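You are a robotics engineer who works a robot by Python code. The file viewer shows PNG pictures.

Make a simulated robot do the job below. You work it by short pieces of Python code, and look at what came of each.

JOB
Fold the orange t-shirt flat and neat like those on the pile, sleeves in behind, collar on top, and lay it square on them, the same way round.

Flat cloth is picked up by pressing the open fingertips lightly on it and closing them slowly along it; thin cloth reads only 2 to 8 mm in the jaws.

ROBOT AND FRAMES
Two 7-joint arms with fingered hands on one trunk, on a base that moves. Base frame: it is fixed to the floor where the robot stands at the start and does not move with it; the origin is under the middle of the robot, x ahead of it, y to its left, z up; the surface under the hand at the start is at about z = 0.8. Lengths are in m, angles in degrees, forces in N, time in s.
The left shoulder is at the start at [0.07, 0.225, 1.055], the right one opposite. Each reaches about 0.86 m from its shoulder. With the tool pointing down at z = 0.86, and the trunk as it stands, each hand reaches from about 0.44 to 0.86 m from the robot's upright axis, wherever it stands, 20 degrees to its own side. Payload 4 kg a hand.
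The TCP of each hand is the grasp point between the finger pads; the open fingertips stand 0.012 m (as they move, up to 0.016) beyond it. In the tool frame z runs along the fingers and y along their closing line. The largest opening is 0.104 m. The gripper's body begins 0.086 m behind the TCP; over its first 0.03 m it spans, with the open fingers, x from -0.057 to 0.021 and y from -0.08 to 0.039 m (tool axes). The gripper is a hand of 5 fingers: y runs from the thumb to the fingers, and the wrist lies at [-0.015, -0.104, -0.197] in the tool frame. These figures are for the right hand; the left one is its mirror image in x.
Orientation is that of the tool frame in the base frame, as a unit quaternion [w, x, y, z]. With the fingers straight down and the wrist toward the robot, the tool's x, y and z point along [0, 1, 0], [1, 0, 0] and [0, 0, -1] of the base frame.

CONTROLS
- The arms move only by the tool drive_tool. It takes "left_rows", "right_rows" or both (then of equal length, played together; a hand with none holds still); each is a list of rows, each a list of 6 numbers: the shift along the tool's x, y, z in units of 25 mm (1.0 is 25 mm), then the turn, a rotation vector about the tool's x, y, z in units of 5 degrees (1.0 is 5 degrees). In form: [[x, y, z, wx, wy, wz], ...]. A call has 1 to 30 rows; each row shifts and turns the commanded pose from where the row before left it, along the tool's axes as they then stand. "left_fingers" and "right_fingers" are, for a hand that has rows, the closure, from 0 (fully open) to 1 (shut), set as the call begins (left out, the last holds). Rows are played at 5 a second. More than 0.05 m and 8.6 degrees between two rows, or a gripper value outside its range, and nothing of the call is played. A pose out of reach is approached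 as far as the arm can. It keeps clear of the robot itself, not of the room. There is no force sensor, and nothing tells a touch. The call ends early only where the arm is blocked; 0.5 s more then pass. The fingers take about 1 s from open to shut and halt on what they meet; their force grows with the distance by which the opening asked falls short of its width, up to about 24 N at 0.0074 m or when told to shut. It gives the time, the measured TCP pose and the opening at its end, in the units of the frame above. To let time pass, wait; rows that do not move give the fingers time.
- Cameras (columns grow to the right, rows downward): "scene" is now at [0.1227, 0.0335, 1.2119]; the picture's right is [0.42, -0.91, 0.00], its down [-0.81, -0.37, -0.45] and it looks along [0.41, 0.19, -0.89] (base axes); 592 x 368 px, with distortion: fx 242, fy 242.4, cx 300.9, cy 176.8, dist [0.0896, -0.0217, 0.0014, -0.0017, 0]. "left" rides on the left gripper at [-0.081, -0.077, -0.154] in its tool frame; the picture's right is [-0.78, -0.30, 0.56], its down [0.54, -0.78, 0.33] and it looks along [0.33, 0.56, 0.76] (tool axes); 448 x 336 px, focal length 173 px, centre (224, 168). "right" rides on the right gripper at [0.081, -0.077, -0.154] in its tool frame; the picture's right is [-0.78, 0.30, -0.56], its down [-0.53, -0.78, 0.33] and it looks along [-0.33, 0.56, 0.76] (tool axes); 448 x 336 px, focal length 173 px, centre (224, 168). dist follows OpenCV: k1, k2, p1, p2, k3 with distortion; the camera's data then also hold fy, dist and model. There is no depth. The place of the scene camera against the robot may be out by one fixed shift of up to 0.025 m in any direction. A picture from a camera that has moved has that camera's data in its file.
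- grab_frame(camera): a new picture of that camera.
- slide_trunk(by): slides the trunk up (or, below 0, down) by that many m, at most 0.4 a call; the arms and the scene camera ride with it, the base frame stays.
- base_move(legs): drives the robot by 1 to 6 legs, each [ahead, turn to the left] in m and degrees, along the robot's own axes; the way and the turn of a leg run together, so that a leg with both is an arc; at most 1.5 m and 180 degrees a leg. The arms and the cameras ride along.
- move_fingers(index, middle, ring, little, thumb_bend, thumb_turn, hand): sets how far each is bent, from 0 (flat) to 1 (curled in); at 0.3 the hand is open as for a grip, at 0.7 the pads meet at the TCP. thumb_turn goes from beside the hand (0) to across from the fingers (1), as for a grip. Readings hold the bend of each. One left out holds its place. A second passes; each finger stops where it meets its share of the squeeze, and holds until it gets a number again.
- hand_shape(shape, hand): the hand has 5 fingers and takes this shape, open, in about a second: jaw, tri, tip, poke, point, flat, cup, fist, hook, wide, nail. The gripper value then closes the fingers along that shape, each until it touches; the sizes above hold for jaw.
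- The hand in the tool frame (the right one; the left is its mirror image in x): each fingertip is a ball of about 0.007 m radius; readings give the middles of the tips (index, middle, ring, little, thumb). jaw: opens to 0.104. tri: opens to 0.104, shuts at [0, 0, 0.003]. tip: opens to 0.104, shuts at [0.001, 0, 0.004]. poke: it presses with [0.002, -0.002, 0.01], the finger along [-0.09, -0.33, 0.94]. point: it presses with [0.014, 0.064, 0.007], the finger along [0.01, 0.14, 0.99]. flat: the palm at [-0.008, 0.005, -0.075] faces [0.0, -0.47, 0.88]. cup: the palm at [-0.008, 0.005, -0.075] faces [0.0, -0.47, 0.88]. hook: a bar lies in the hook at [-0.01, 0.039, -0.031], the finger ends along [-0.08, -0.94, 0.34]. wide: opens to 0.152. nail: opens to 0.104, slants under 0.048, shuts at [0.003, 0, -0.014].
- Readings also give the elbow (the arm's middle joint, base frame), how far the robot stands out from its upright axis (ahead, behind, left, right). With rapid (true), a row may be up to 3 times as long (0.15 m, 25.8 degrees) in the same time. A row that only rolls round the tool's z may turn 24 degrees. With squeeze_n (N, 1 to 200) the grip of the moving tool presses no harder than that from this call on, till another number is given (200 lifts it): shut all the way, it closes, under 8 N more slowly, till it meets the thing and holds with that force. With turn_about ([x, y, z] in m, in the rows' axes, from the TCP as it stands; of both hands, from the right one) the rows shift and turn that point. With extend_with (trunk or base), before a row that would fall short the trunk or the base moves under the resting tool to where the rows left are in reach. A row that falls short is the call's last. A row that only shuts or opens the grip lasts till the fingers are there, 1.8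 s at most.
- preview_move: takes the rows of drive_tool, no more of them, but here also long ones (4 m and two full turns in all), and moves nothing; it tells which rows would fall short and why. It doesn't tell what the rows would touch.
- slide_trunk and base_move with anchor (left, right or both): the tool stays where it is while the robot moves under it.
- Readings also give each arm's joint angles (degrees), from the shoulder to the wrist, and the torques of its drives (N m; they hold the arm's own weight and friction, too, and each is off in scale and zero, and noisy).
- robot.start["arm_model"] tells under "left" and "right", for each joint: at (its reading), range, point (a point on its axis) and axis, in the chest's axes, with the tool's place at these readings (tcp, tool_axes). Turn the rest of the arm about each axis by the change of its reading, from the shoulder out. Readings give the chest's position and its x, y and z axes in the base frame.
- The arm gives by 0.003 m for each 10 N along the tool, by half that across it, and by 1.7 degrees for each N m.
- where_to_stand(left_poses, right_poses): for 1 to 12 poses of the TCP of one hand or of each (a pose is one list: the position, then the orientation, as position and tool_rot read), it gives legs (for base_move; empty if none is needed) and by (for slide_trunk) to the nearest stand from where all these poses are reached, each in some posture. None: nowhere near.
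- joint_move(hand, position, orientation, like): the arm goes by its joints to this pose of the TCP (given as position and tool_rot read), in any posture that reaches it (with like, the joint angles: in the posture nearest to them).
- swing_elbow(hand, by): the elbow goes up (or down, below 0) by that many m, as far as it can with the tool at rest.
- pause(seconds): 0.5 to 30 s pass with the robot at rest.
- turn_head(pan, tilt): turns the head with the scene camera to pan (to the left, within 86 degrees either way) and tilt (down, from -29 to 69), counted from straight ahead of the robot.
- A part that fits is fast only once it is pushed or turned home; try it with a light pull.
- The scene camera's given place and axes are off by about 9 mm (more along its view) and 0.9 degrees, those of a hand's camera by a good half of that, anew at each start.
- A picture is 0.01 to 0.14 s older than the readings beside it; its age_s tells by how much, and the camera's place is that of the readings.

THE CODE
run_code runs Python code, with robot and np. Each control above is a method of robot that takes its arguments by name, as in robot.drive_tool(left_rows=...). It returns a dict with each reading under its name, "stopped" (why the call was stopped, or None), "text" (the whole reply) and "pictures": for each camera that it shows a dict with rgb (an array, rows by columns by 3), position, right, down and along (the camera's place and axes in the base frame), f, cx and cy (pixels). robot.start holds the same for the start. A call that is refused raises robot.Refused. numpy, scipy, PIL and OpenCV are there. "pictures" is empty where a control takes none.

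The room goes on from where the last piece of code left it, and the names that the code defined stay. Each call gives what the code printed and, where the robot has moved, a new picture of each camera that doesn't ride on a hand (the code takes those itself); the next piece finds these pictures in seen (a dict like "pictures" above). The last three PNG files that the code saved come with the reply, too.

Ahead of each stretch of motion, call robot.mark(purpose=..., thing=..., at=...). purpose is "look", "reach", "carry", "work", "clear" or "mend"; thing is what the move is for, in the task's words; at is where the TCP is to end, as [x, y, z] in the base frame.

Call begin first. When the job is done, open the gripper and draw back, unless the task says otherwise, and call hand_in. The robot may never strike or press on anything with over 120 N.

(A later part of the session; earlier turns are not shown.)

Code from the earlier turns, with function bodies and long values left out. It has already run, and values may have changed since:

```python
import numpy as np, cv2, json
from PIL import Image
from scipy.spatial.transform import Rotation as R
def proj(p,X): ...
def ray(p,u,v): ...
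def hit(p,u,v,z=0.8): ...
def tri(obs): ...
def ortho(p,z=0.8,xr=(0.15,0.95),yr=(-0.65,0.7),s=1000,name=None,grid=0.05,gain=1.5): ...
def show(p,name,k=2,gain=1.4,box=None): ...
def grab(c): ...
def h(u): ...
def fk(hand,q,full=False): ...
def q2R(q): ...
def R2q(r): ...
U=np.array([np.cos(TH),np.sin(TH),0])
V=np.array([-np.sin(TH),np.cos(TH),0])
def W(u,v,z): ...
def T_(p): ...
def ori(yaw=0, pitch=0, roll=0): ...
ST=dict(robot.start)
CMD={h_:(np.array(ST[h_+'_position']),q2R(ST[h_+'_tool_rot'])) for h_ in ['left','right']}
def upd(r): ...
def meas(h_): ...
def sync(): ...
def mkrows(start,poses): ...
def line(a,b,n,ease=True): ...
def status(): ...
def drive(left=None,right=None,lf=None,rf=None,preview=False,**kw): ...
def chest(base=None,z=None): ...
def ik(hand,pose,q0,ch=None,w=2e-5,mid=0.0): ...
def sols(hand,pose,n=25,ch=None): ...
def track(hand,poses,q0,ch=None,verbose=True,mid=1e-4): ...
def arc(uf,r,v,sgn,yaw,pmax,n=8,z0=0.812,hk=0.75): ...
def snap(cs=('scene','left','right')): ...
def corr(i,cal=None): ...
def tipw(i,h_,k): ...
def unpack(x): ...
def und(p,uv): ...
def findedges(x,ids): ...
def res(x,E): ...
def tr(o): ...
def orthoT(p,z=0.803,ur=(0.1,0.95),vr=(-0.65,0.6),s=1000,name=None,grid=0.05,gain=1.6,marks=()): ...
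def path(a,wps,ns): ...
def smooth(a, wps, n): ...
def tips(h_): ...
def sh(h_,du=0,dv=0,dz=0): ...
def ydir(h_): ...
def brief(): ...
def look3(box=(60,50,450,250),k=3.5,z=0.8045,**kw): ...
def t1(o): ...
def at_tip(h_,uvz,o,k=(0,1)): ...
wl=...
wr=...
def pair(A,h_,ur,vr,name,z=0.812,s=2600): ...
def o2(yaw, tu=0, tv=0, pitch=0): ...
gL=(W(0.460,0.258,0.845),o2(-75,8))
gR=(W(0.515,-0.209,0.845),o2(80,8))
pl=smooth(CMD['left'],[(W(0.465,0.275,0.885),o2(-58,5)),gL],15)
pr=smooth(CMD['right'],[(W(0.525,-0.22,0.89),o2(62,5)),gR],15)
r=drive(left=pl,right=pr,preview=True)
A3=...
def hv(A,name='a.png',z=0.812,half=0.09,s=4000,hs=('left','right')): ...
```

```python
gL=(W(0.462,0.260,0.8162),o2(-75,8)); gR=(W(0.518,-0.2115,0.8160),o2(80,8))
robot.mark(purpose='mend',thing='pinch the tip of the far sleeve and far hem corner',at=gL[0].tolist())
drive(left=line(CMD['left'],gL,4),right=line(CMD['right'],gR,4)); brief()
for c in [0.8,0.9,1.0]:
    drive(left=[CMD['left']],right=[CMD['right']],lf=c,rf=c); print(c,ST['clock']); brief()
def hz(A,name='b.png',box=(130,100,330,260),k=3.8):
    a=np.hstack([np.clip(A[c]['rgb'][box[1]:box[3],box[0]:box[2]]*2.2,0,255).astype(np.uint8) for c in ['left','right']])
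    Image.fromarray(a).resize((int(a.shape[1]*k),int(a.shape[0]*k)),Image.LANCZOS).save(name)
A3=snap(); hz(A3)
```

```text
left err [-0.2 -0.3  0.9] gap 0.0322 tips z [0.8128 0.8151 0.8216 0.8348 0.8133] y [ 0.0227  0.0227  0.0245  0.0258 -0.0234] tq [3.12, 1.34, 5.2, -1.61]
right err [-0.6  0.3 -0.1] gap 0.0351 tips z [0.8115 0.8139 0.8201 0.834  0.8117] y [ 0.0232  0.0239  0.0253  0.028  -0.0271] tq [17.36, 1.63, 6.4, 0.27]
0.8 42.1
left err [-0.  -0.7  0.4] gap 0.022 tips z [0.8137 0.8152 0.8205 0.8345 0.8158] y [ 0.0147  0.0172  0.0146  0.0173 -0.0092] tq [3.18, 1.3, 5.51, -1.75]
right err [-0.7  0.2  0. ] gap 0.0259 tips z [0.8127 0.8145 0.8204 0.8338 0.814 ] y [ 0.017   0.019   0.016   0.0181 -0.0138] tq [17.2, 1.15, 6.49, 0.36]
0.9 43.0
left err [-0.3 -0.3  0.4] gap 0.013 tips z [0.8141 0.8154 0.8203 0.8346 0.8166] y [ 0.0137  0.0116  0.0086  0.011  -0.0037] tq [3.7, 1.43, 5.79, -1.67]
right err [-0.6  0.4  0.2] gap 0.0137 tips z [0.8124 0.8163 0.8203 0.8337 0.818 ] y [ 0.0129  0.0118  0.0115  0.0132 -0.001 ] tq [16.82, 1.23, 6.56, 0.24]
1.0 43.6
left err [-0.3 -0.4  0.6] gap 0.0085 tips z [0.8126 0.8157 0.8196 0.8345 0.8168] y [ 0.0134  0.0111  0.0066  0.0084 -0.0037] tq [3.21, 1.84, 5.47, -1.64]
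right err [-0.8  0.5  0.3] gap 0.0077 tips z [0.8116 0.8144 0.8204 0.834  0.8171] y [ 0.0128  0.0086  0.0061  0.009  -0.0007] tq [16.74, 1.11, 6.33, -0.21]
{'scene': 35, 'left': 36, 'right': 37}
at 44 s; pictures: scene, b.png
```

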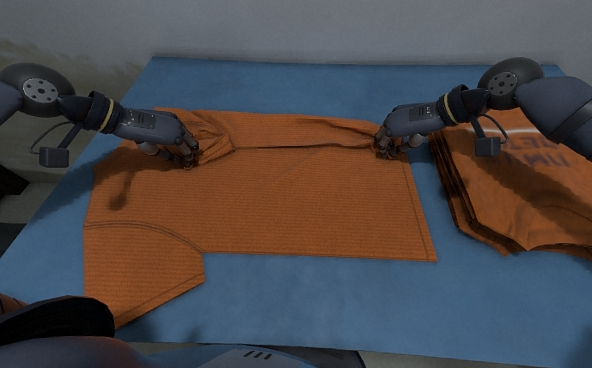

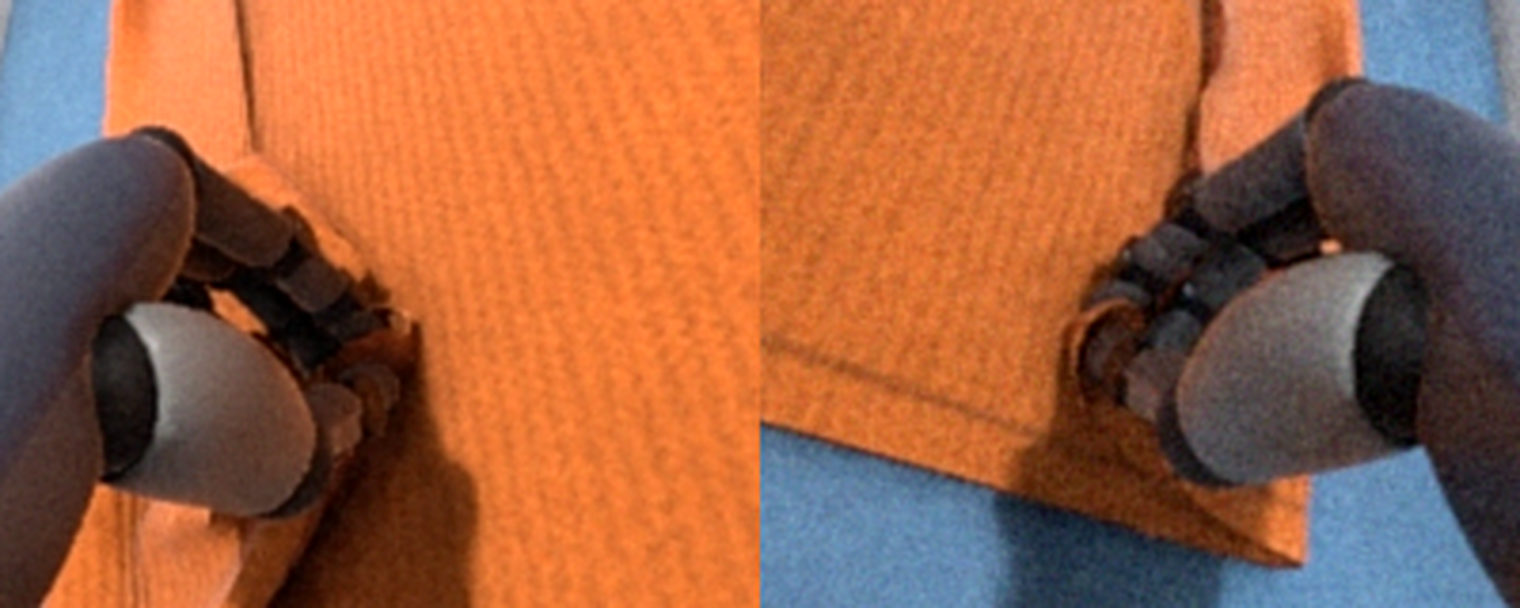

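```python
robot.mark(purpose='mend',thing='lift the far flap to lay it again',at=W(0.50,0.268,0.885).tolist())
pl=smooth(CMD['left'],[(W(0.47,0.263,0.85),o2(-75,6)),(W(0.49,0.268,0.89),o2(-75,2))],6); pr=smooth(CMD['right'],[(W(0.53,-0.216,0.838),o2(80,6)),(W(0.56,-0.223,0.858),o2(80,2))],6)
drive(left=pl,right=pr); brief()
A3=look3()
```

```text
left err [ 0.1 -0.2 -0.4] gap 0.0043 tips z [0.8863 0.8853 0.8893 0.9029 0.8885] y [ 0.0117  0.0077  0.004   0.0051 -0.0046] tq [5.12, 0.94, 6.39, -2.09]
right err [-0.7  0.4 -0.2] gap 0.0004 tips z [0.8524 0.8568 0.8581 0.8714 0.8603] y [0.0084 0.0054 0.0021 0.0057 0.0048] tq [19.46, 0.75, 6.12, 0.38]
{'scene': 38, 'left': 39, 'right': 40}
at 46 s; pictures: scene, a.png, b.png, c.png
```

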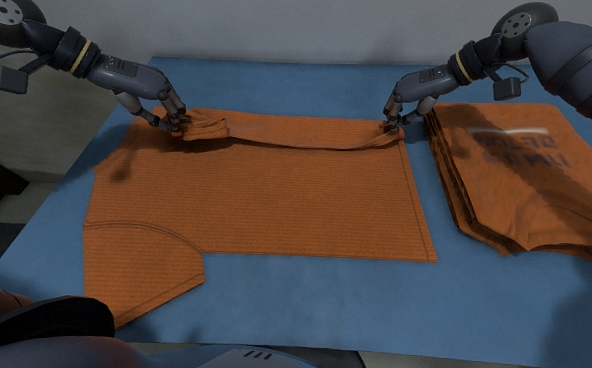

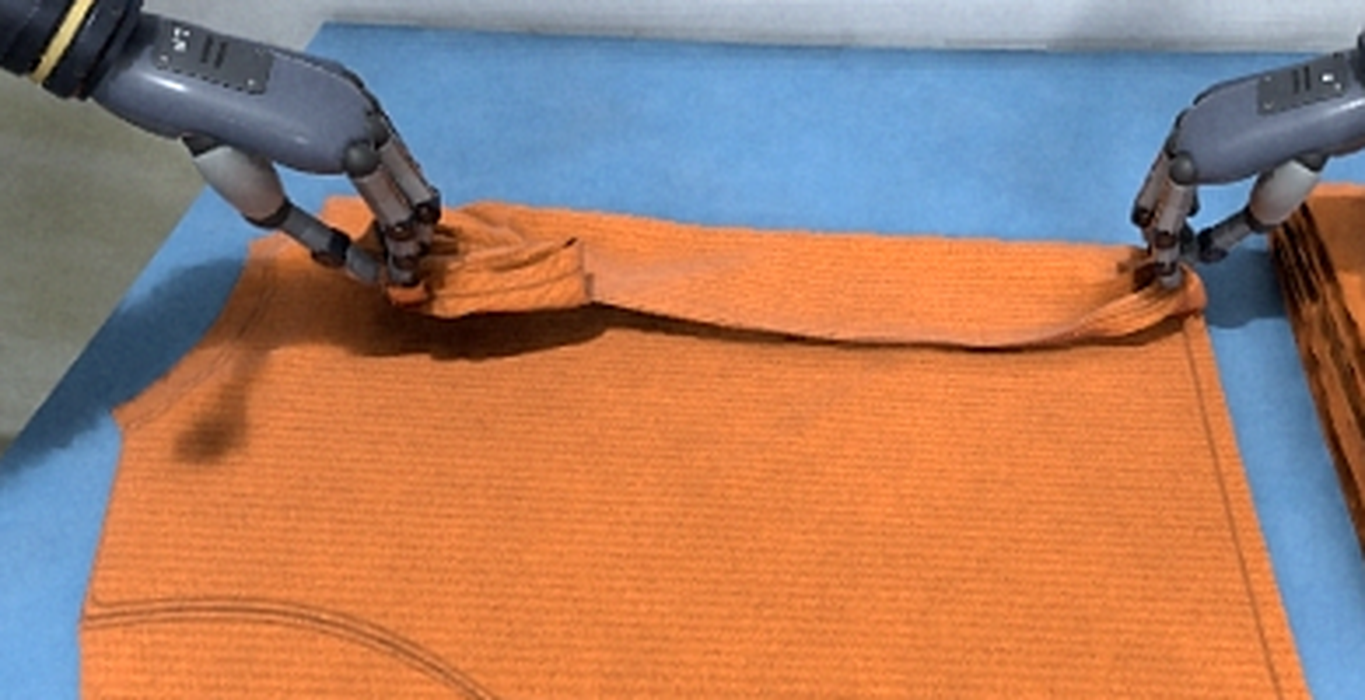

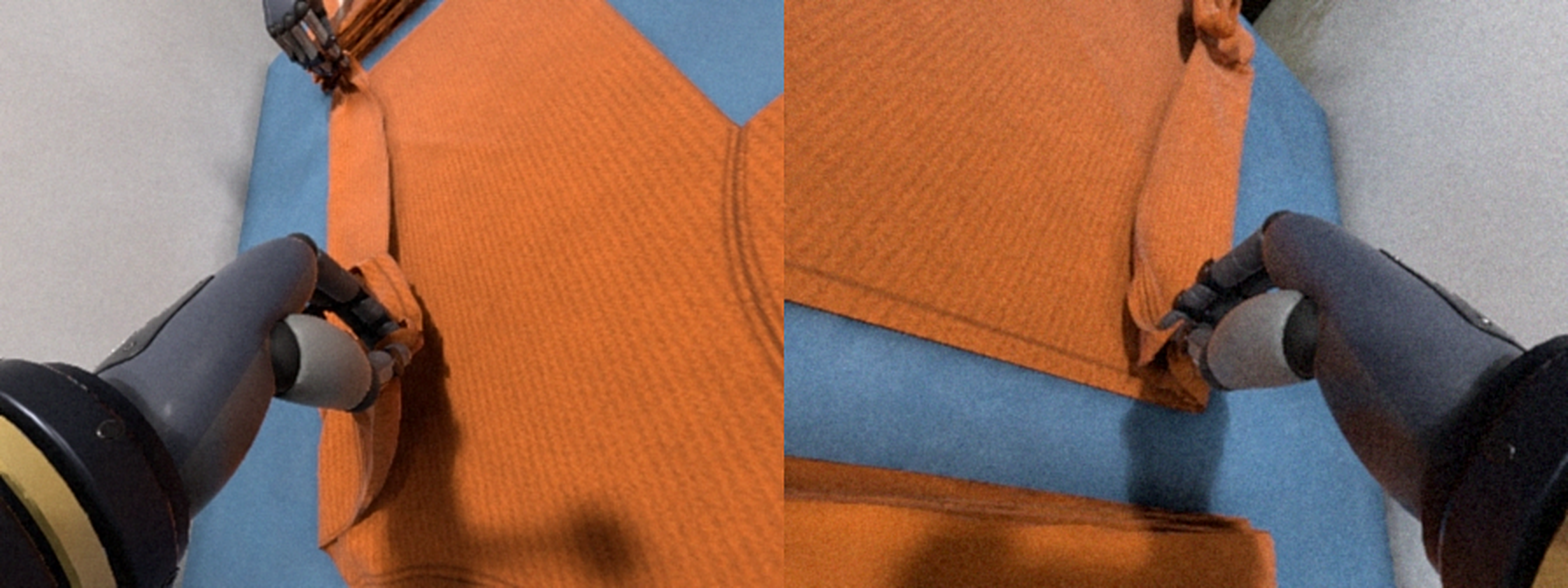

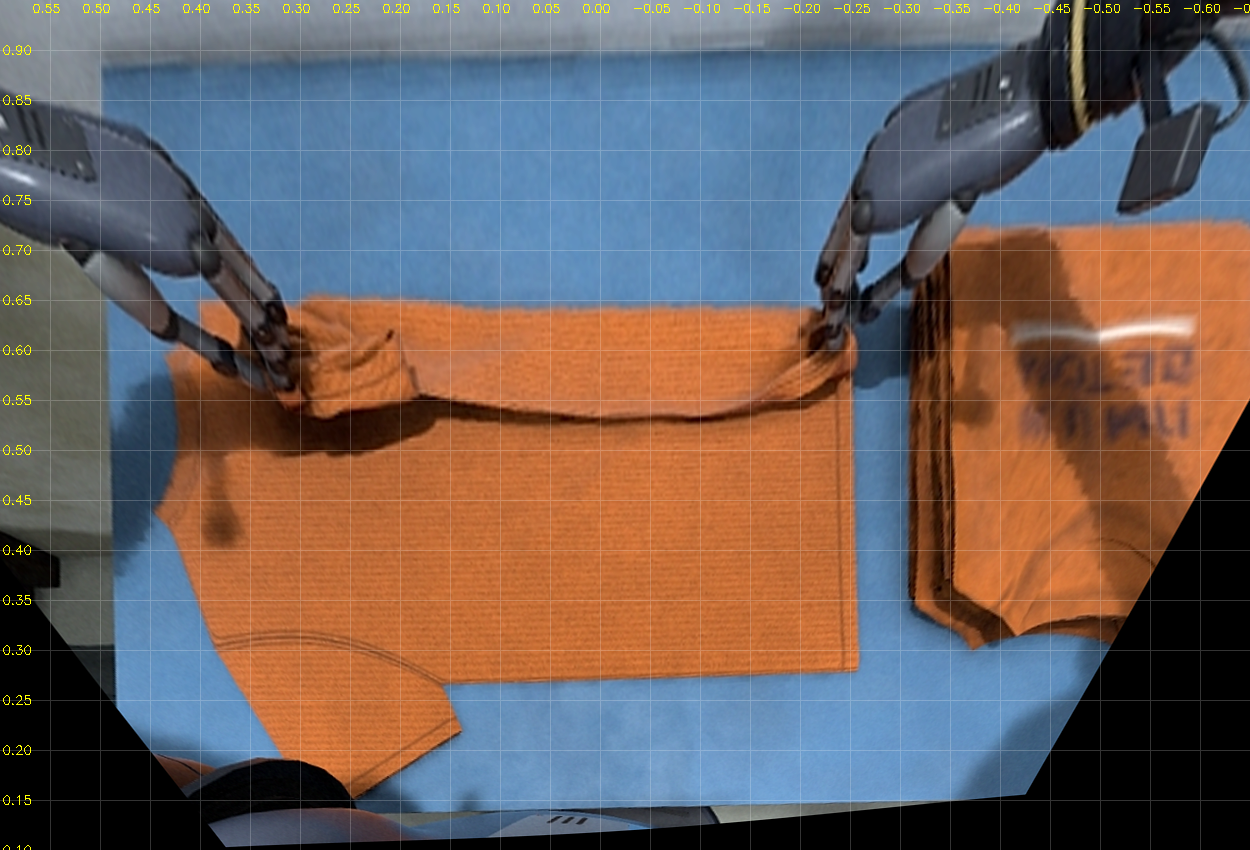

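```python
pl=smooth(CMD['left'],[(W(0.545,0.274,0.965),o2(-75,-6)),(W(0.635,0.278,1.015),o2(-75,-12))],10); pr=smooth(CMD['right'],[(W(0.61,-0.23,0.882),o2(80,5)),(W(0.668,-0.235,0.89),o2(80,10))],10)
r=drive(left=pl,right=pr,preview=True)
if 'short' not in r['text']:
    robot.mark(purpose='mend',thing='lift the far flap to lay it again',at=pl[-1][0].tolist())
    drive(left=pl,right=pr); brief()
    A3=look3(box=(60,10,450,210))
```

```text
every row is in reach
left fingertips at the last pose, as now bent (base frame): [[0.572, 0.386, 1.01], [0.581, 0.394, 1.008], [0.594, 0.405, 1.008], [0.61, 0.411, 1.017], [0.566, 0.401, 1.014]]
right fingertips at the last pose, as now bent (base frame): [[0.695, -0.09, 0.884], [0.711, -0.094, 0.89], [0.727, -0.097, 0.893], [0.74, -0.095, 0.909], [0.702, -0.095, 0.892]]
left err [ 0.  -0.2 -0.8] gap 0.0043 tips z [1.0105 1.0071 1.0075 1.0174 1.0133] y [ 0.0117  0.0077  0.004   0.0051 -0.0046] tq [13.11, -2.38, 4.84, -1.41]
right err [-0.6  0.3 -0.5] gap 0.0 tips z [0.8854 0.8882 0.8936 0.9083 0.8933] y [0.0043 0.0051 0.0021 0.0036 0.0096] tq [22.47, 1.14, 4.19, 0.45]
{'scene': 41, 'left': 42, 'right': 43}
at 49 s; pictures: scene, a.png, b.png, c.png
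```

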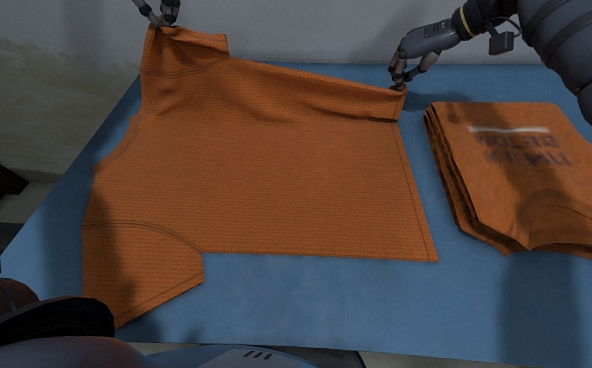

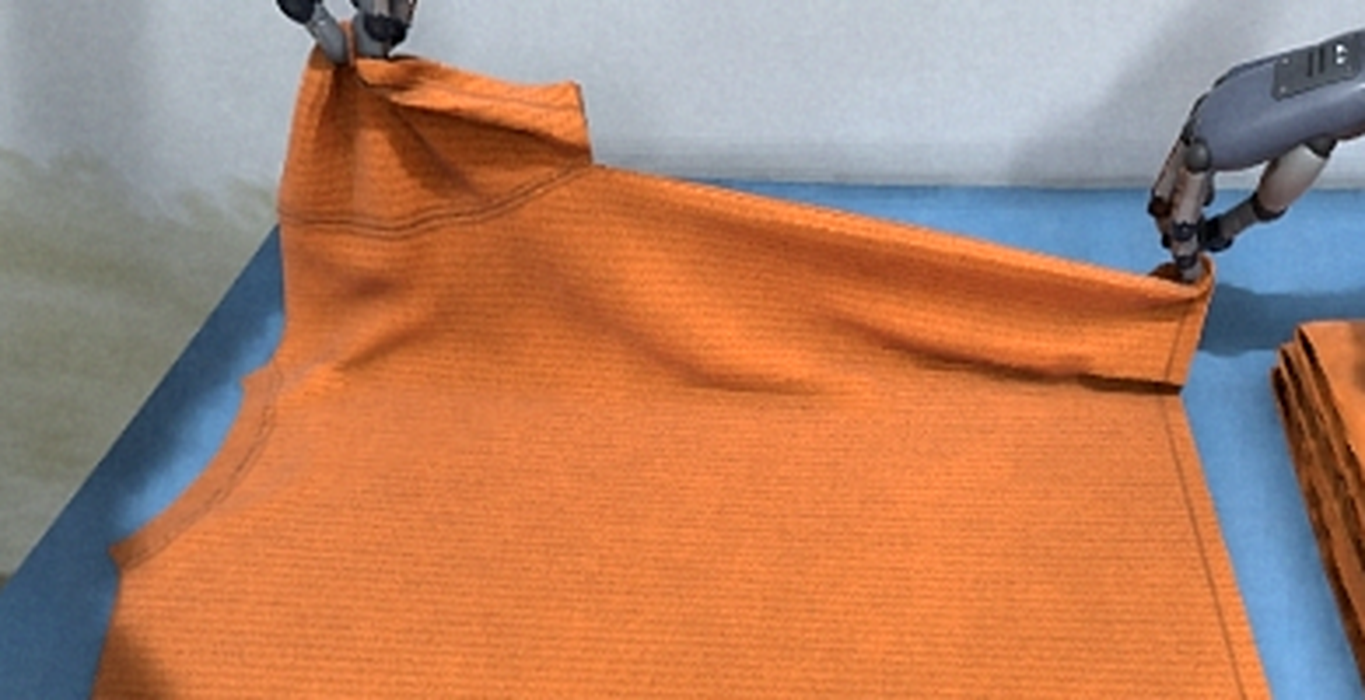

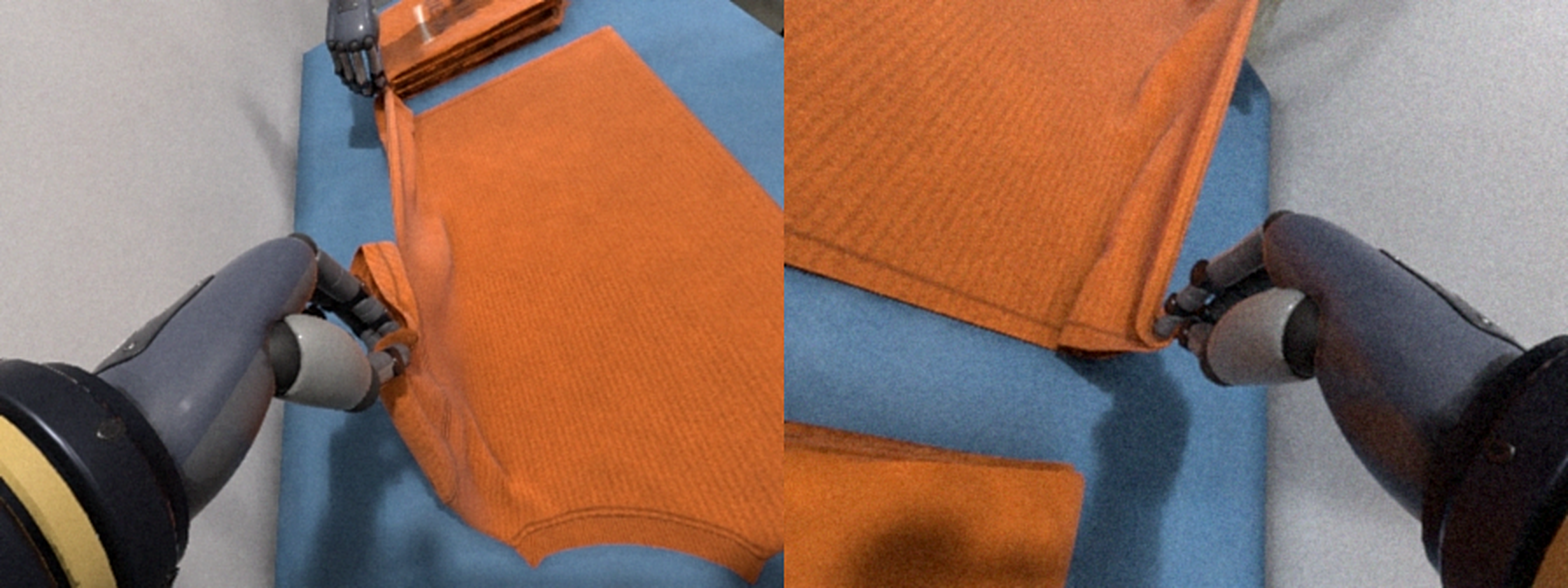

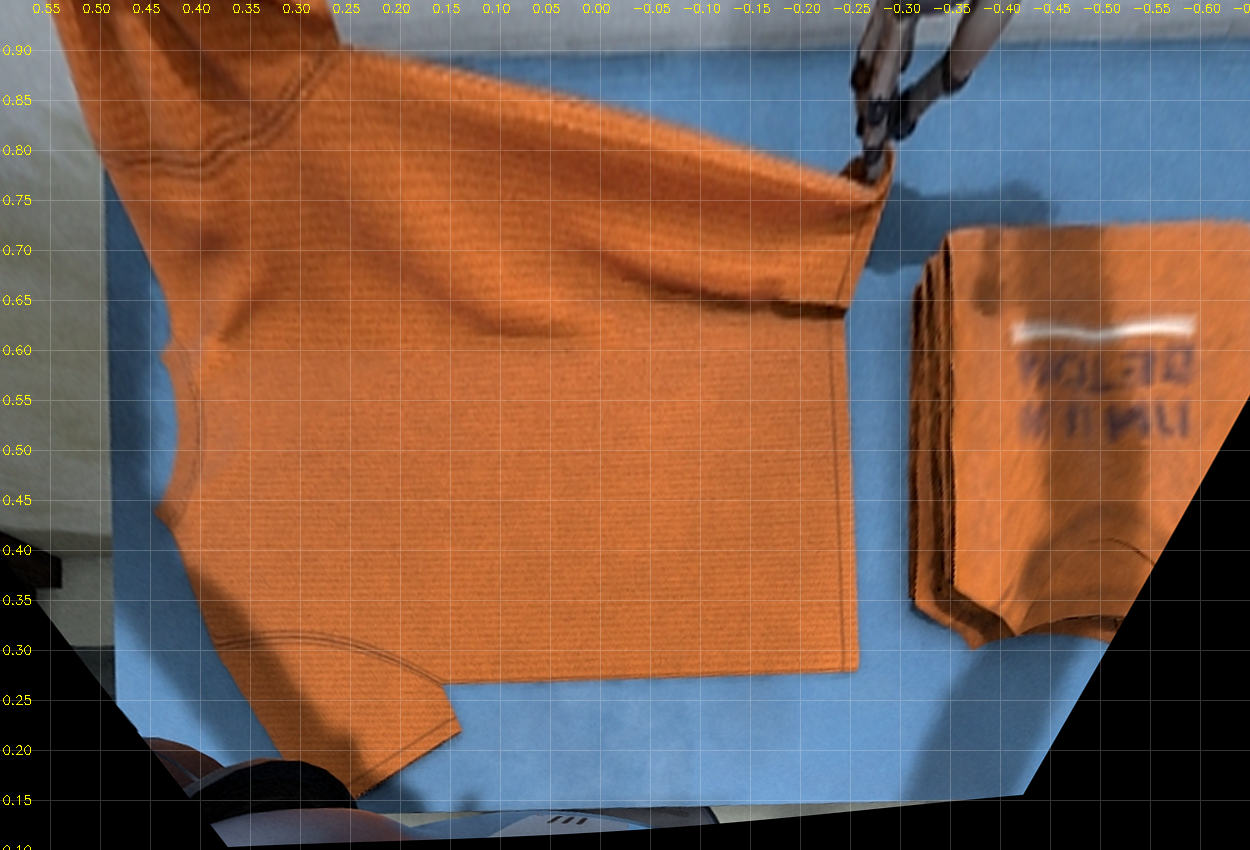

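```python
pl=line(CMD['left'],(W(0.675,0.278,1.012),o2(-75,-6)),5); pr=line(CMD['right'],(W(0.712,-0.233,0.884),o2(78,20)),5)
r=drive(left=pl,right=pr,preview=True)
if 'short' not in r['text']:
    drive(left=pl,right=pr); brief()
    A3=look3(box=(60,10,450,210))
```

```text
every row is in reach
left fingertips at the last pose, as now bent (base frame): [[0.612, 0.394, 1.007], [0.621, 0.402, 1.006], [0.633, 0.413, 1.008], [0.649, 0.418, 1.019], [0.606, 0.409, 1.011]]
right fingertips at the last pose, as now bent (base frame): [[0.735, -0.086, 0.878], [0.754, -0.084, 0.885], [0.769, -0.089, 0.892], [0.779, -0.087, 0.909], [0.742, -0.08, 0.887]]
left err [ 0.9  0.1 -1. ] gap 0.0043 tips z [1.0074 1.0051 1.0071 1.0187 1.01  ] y [ 0.0117  0.0077  0.004   0.0051 -0.0046] tq [13.67, -1.73, 4.19, -1.46]
right err [-0.8  0.4 -1. ] gap 0.0 tips z [0.8769 0.8839 0.8911 0.9082 0.8871] y [0.0037 0.0051 0.0011 0.0036 0.0096] tq [21.81, 1.34, 3.78, 0.93]
{'scene': 44, 'left': 45, 'right': 46}
at 52 s; pictures: scene, a.png, b.png, c.png
```

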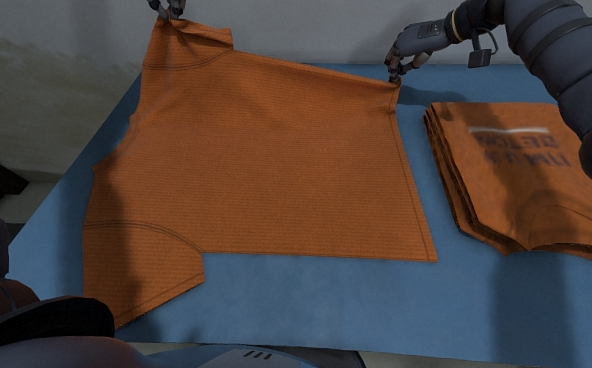

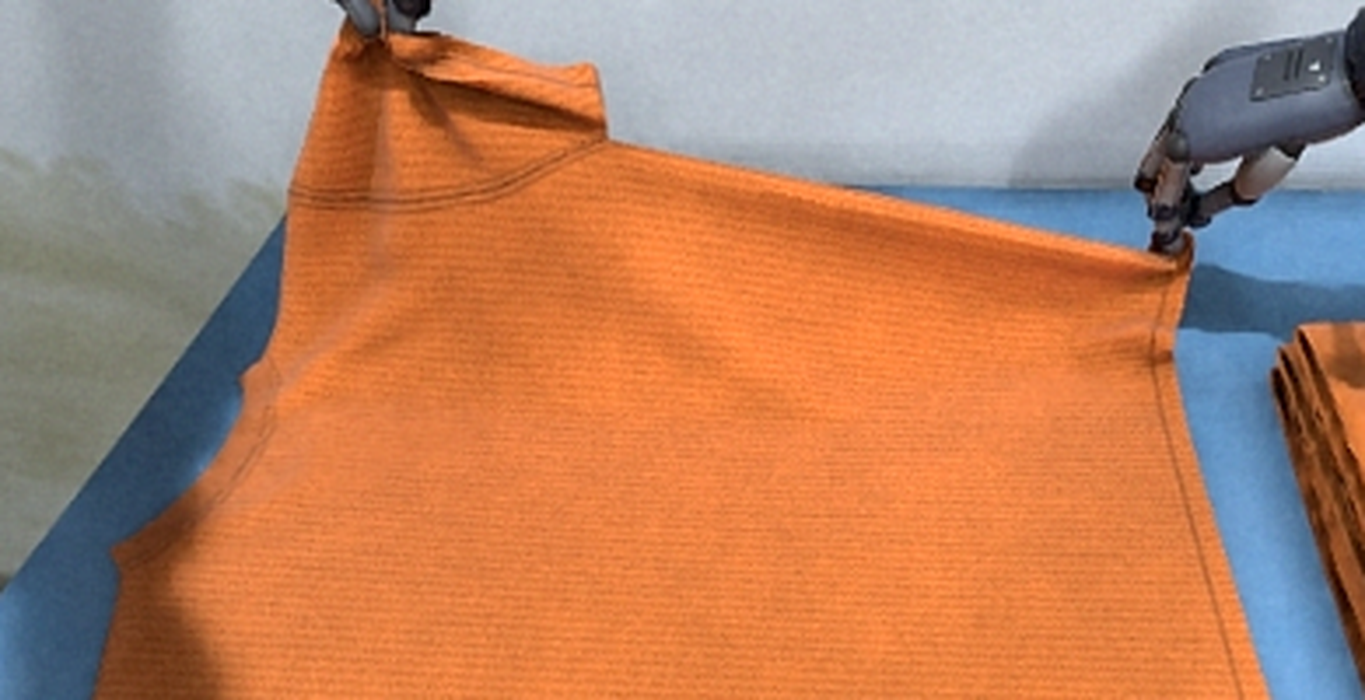

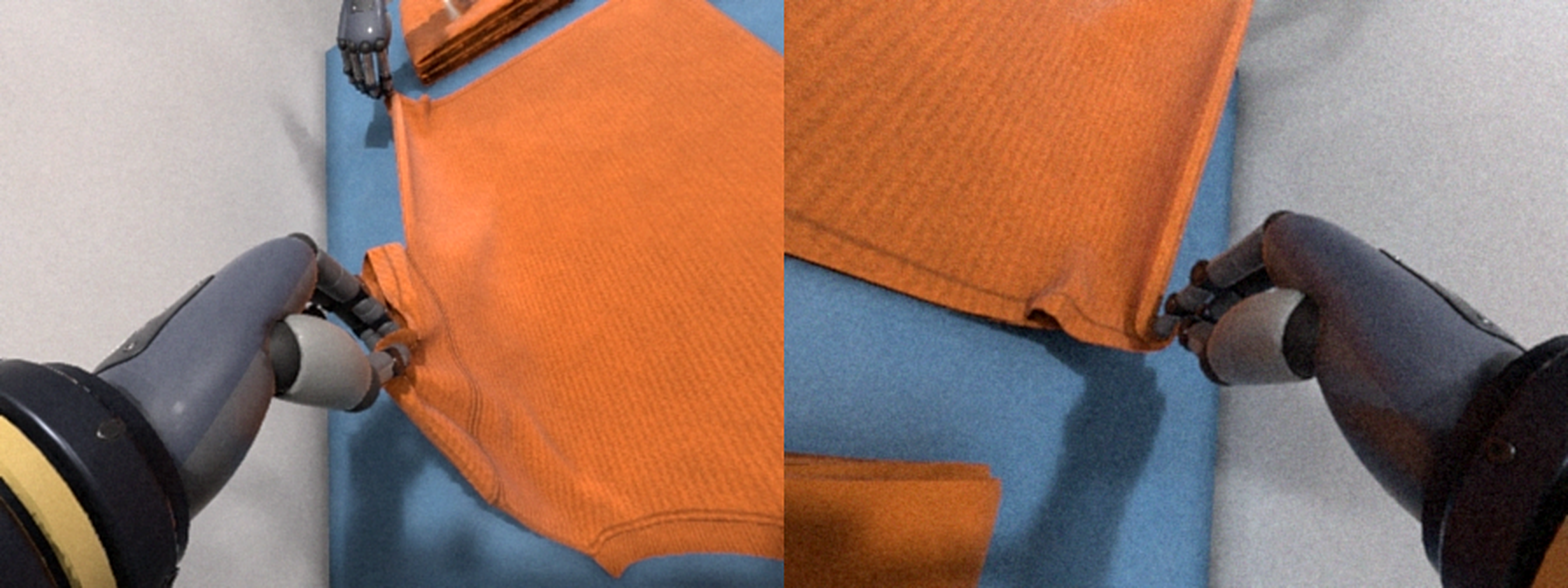

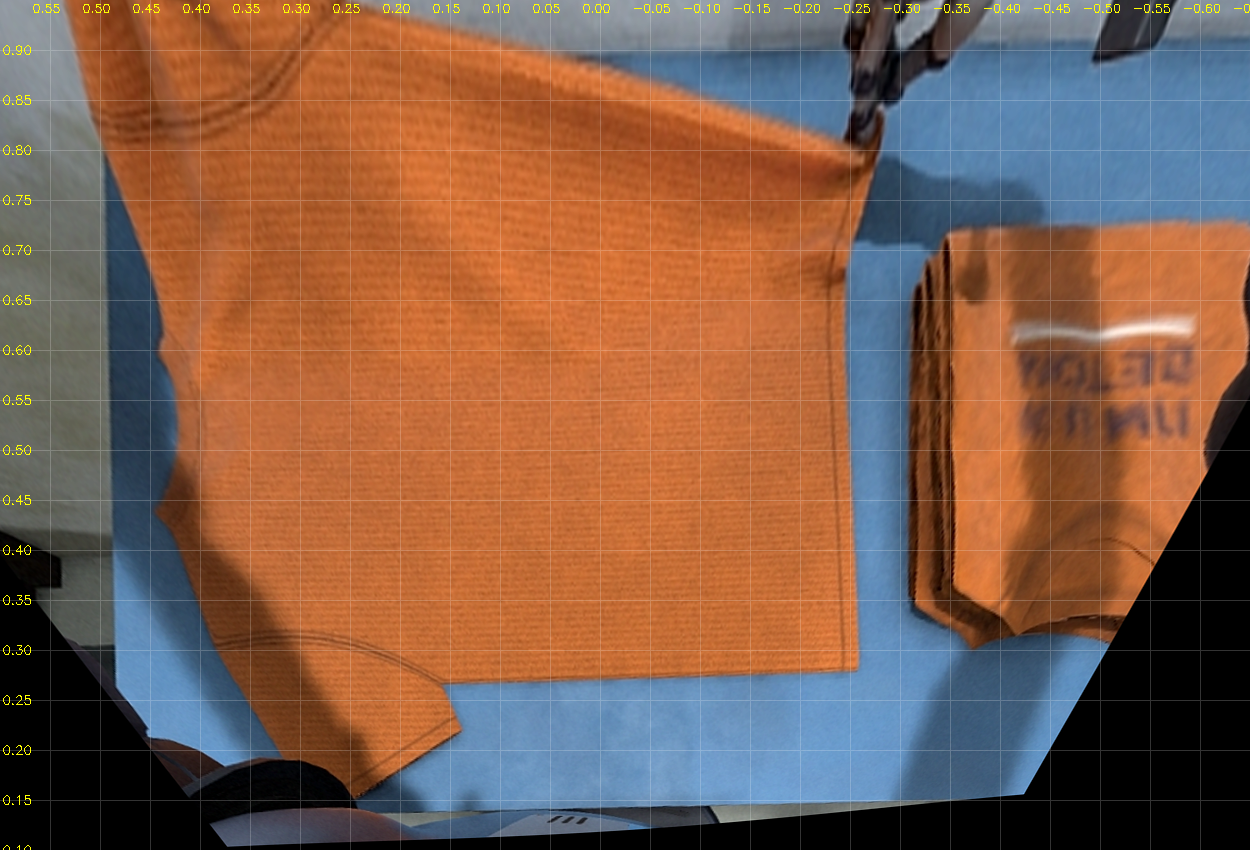

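```python
pl=smooth(CMD['left'],[(W(0.60,0.278,1.003),o2(-80,-18)),(W(0.51,0.277,0.955),o2(-85,-20)),(W(0.455,0.276,0.885),o2(-88,-12)),(W(0.438,0.275,0.845),o2(-88,-4))],16)
pr=smooth(CMD['right'],[(W(0.665,-0.234,0.888),o2(80,10)),(W(0.62,-0.235,0.872),o2(82,2)),(W(0.592,-0.236,0.848),o2(84,2)),(W(0.583,-0.236,0.832),o2(84,4))],16)
r=drive(left=pl,right=pr,preview=True)
if 'short' not in r['text']:
    robot.mark(purpose='work',thing='lay the far side of the orange t-shirt in',at=pl[-1][0].tolist())
    drive(left=pl,right=pr); brief()
    A3=look3()
```

```text
every row is in reach
left fingertips at the last pose, as now bent (base frame): [[0.377, 0.344, 0.841], [0.388, 0.349, 0.84], [0.403, 0.358, 0.842], [0.418, 0.359, 0.854], [0.374, 0.359, 0.844]]
right fingertips at the last pose, as now bent (base frame): [[0.607, -0.114, 0.828], [0.628, -0.111, 0.829], [0.644, -0.114, 0.833], [0.658, -0.11, 0.847], [0.616, -0.108, 0.835]]
left err [-0.6 -0.1 -0.5] gap 0.0041 tips z [0.8411 0.839  0.8419 0.8536 0.8432] y [ 0.0117  0.0077  0.0034  0.0051 -0.0042] tq [4.43, 2.34, 6.65, -1.86]
right err [-1.   0.3 -0.8] gap 0.0 tips z [0.8274 0.8292 0.8321 0.8463 0.8356] y [0.0036 0.0061 0.0011 0.0036 0.0086] tq [19.68, 1.1, 5.88, -0.29]
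{'scene': 47, 'left': 48, 'right': 49}
at 56 s; pictures: scene, a.png, b.png, c.png
```

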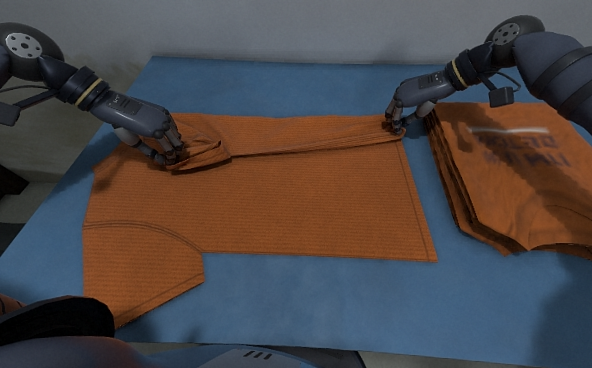

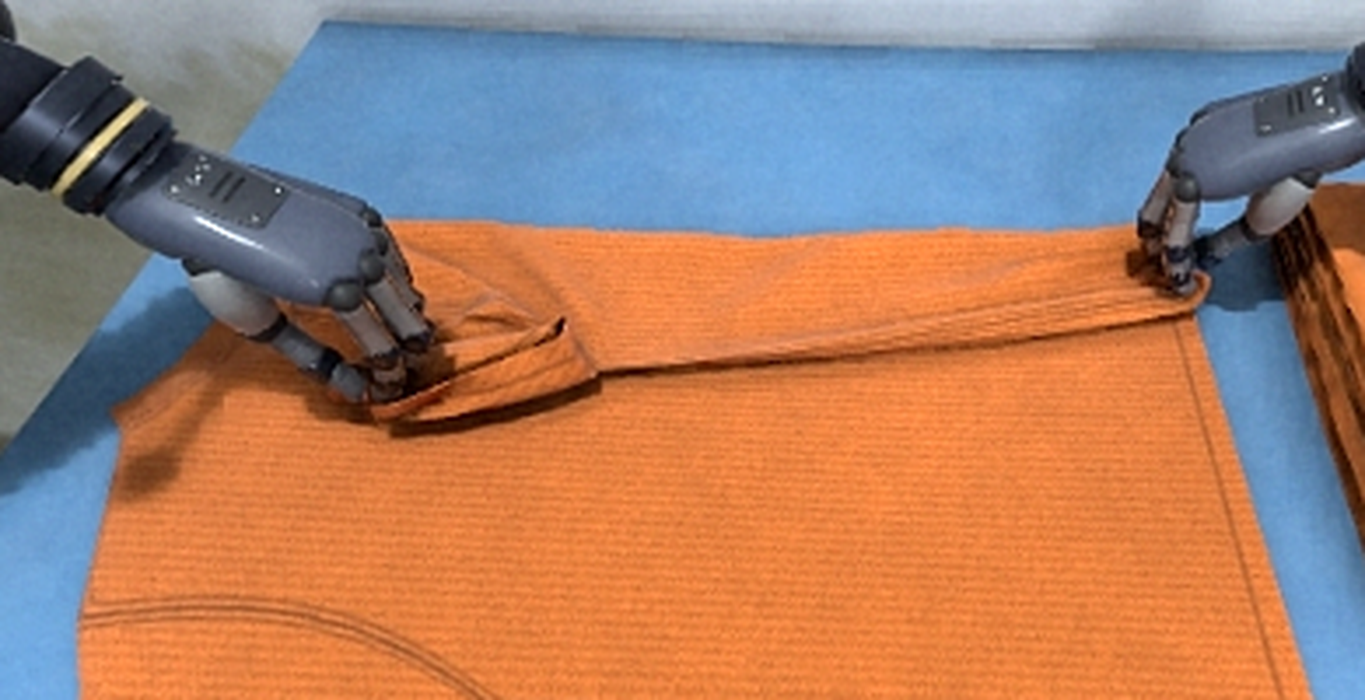

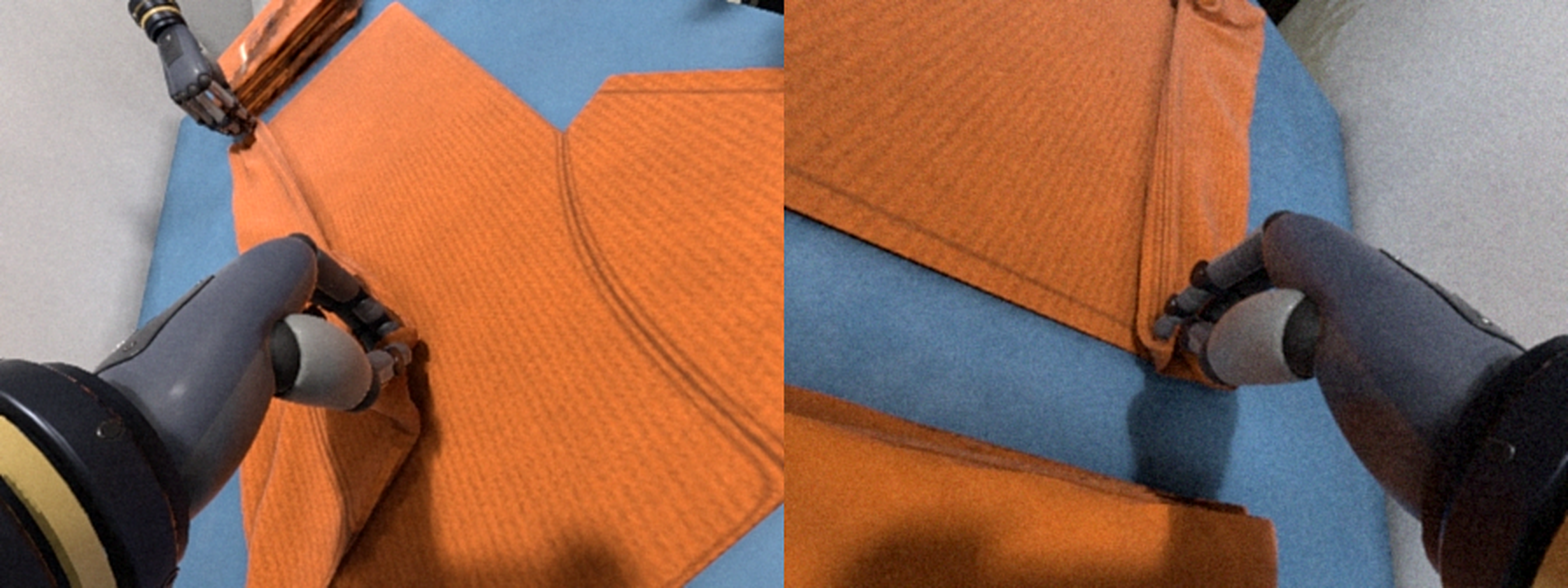

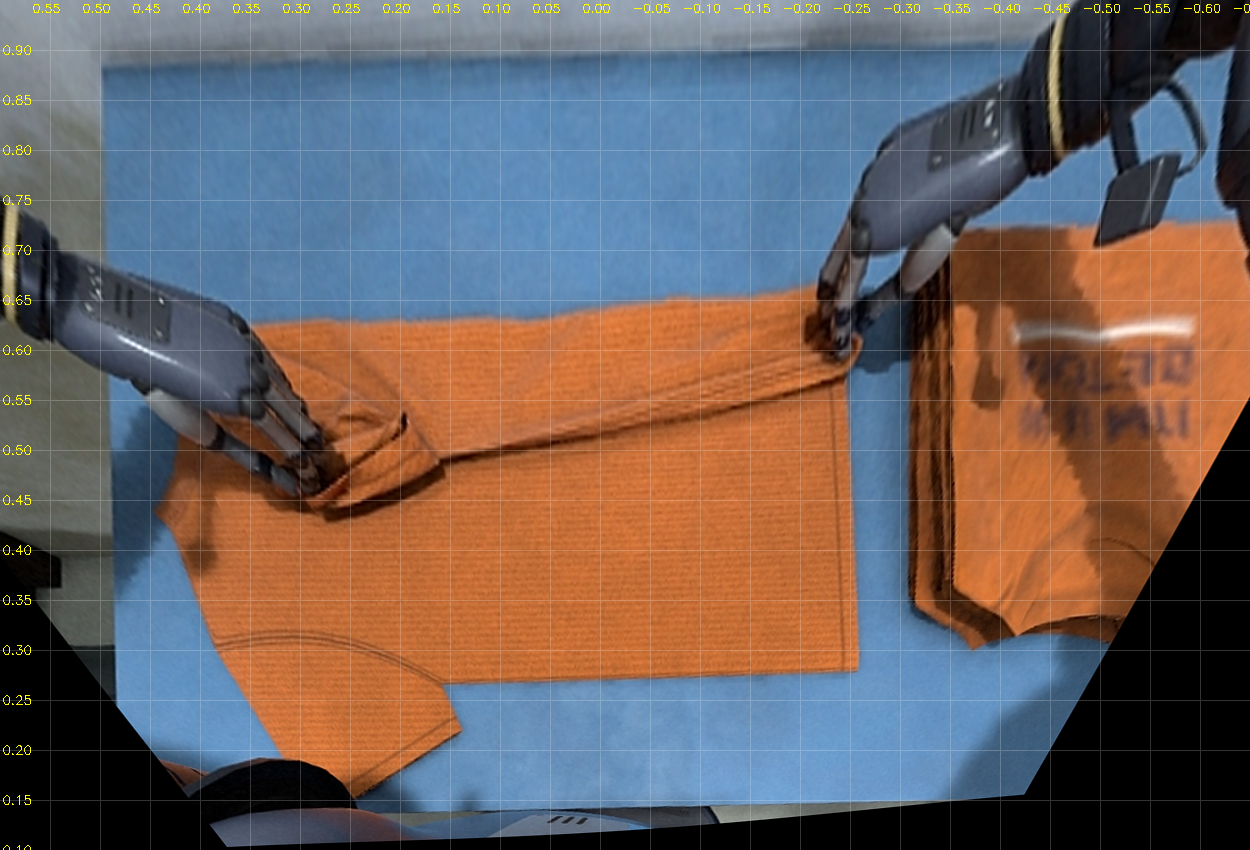

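```python
robot.mark(purpose='mend',thing='ease the far fold back to its line',at=W(0.66,0.25,0.992).tolist())
pl=smooth(CMD['left'],[(W(0.48,0.258,0.895),o2(-88,-10)),(W(0.56,0.25,0.965),o2(-88,-18)),(W(0.665,0.25,0.995),o2(-88,-10))],11)
pr=smooth(CMD['right'],[(W(0.61,-0.234,0.862),o2(82,2)),(W(0.66,-0.232,0.882),o2(80,8))],11)
r=drive(left=pl,right=pr,preview=True)
if 'short' not in r['text']:
    drive(left=pl,right=pr); brief()
    A3=look3(box=(60,10,450,210))
```

```text
every row is in reach
left fingertips at the last pose, as now bent (base frame): [[0.604, 0.364, 0.991], [0.615, 0.369, 0.989], [0.629, 0.379, 0.989], [0.647, 0.38, 0.999], [0.601, 0.379, 0.994]]
right fingertips at the last pose, as now bent (base frame): [[0.683, -0.095, 0.878], [0.703, -0.092, 0.88], [0.719, -0.097, 0.884], [0.732, -0.095, 0.899], [0.691, -0.089, 0.886]]
left err [ 0.1  0.5 -0.5] gap 0.004 tips z [0.9913 0.988  0.989  0.9991 0.9934] y [ 0.0117  0.0077  0.0034  0.0051 -0.0042] tq [14.87, -2.09, 3.06, -1.06]
right err [-0.6  0.5 -0.5] gap 0.0 tips z [0.8776 0.8805 0.8843 0.8995 0.886 ] y [0.003  0.0061 0.0011 0.0036 0.0086] tq [21.32, 0.85, 4.37, 0.64]
{'scene': 50, 'left': 51, 'right': 52}
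at 59 s; pictures: scene, a.png, b.png, c.png
```

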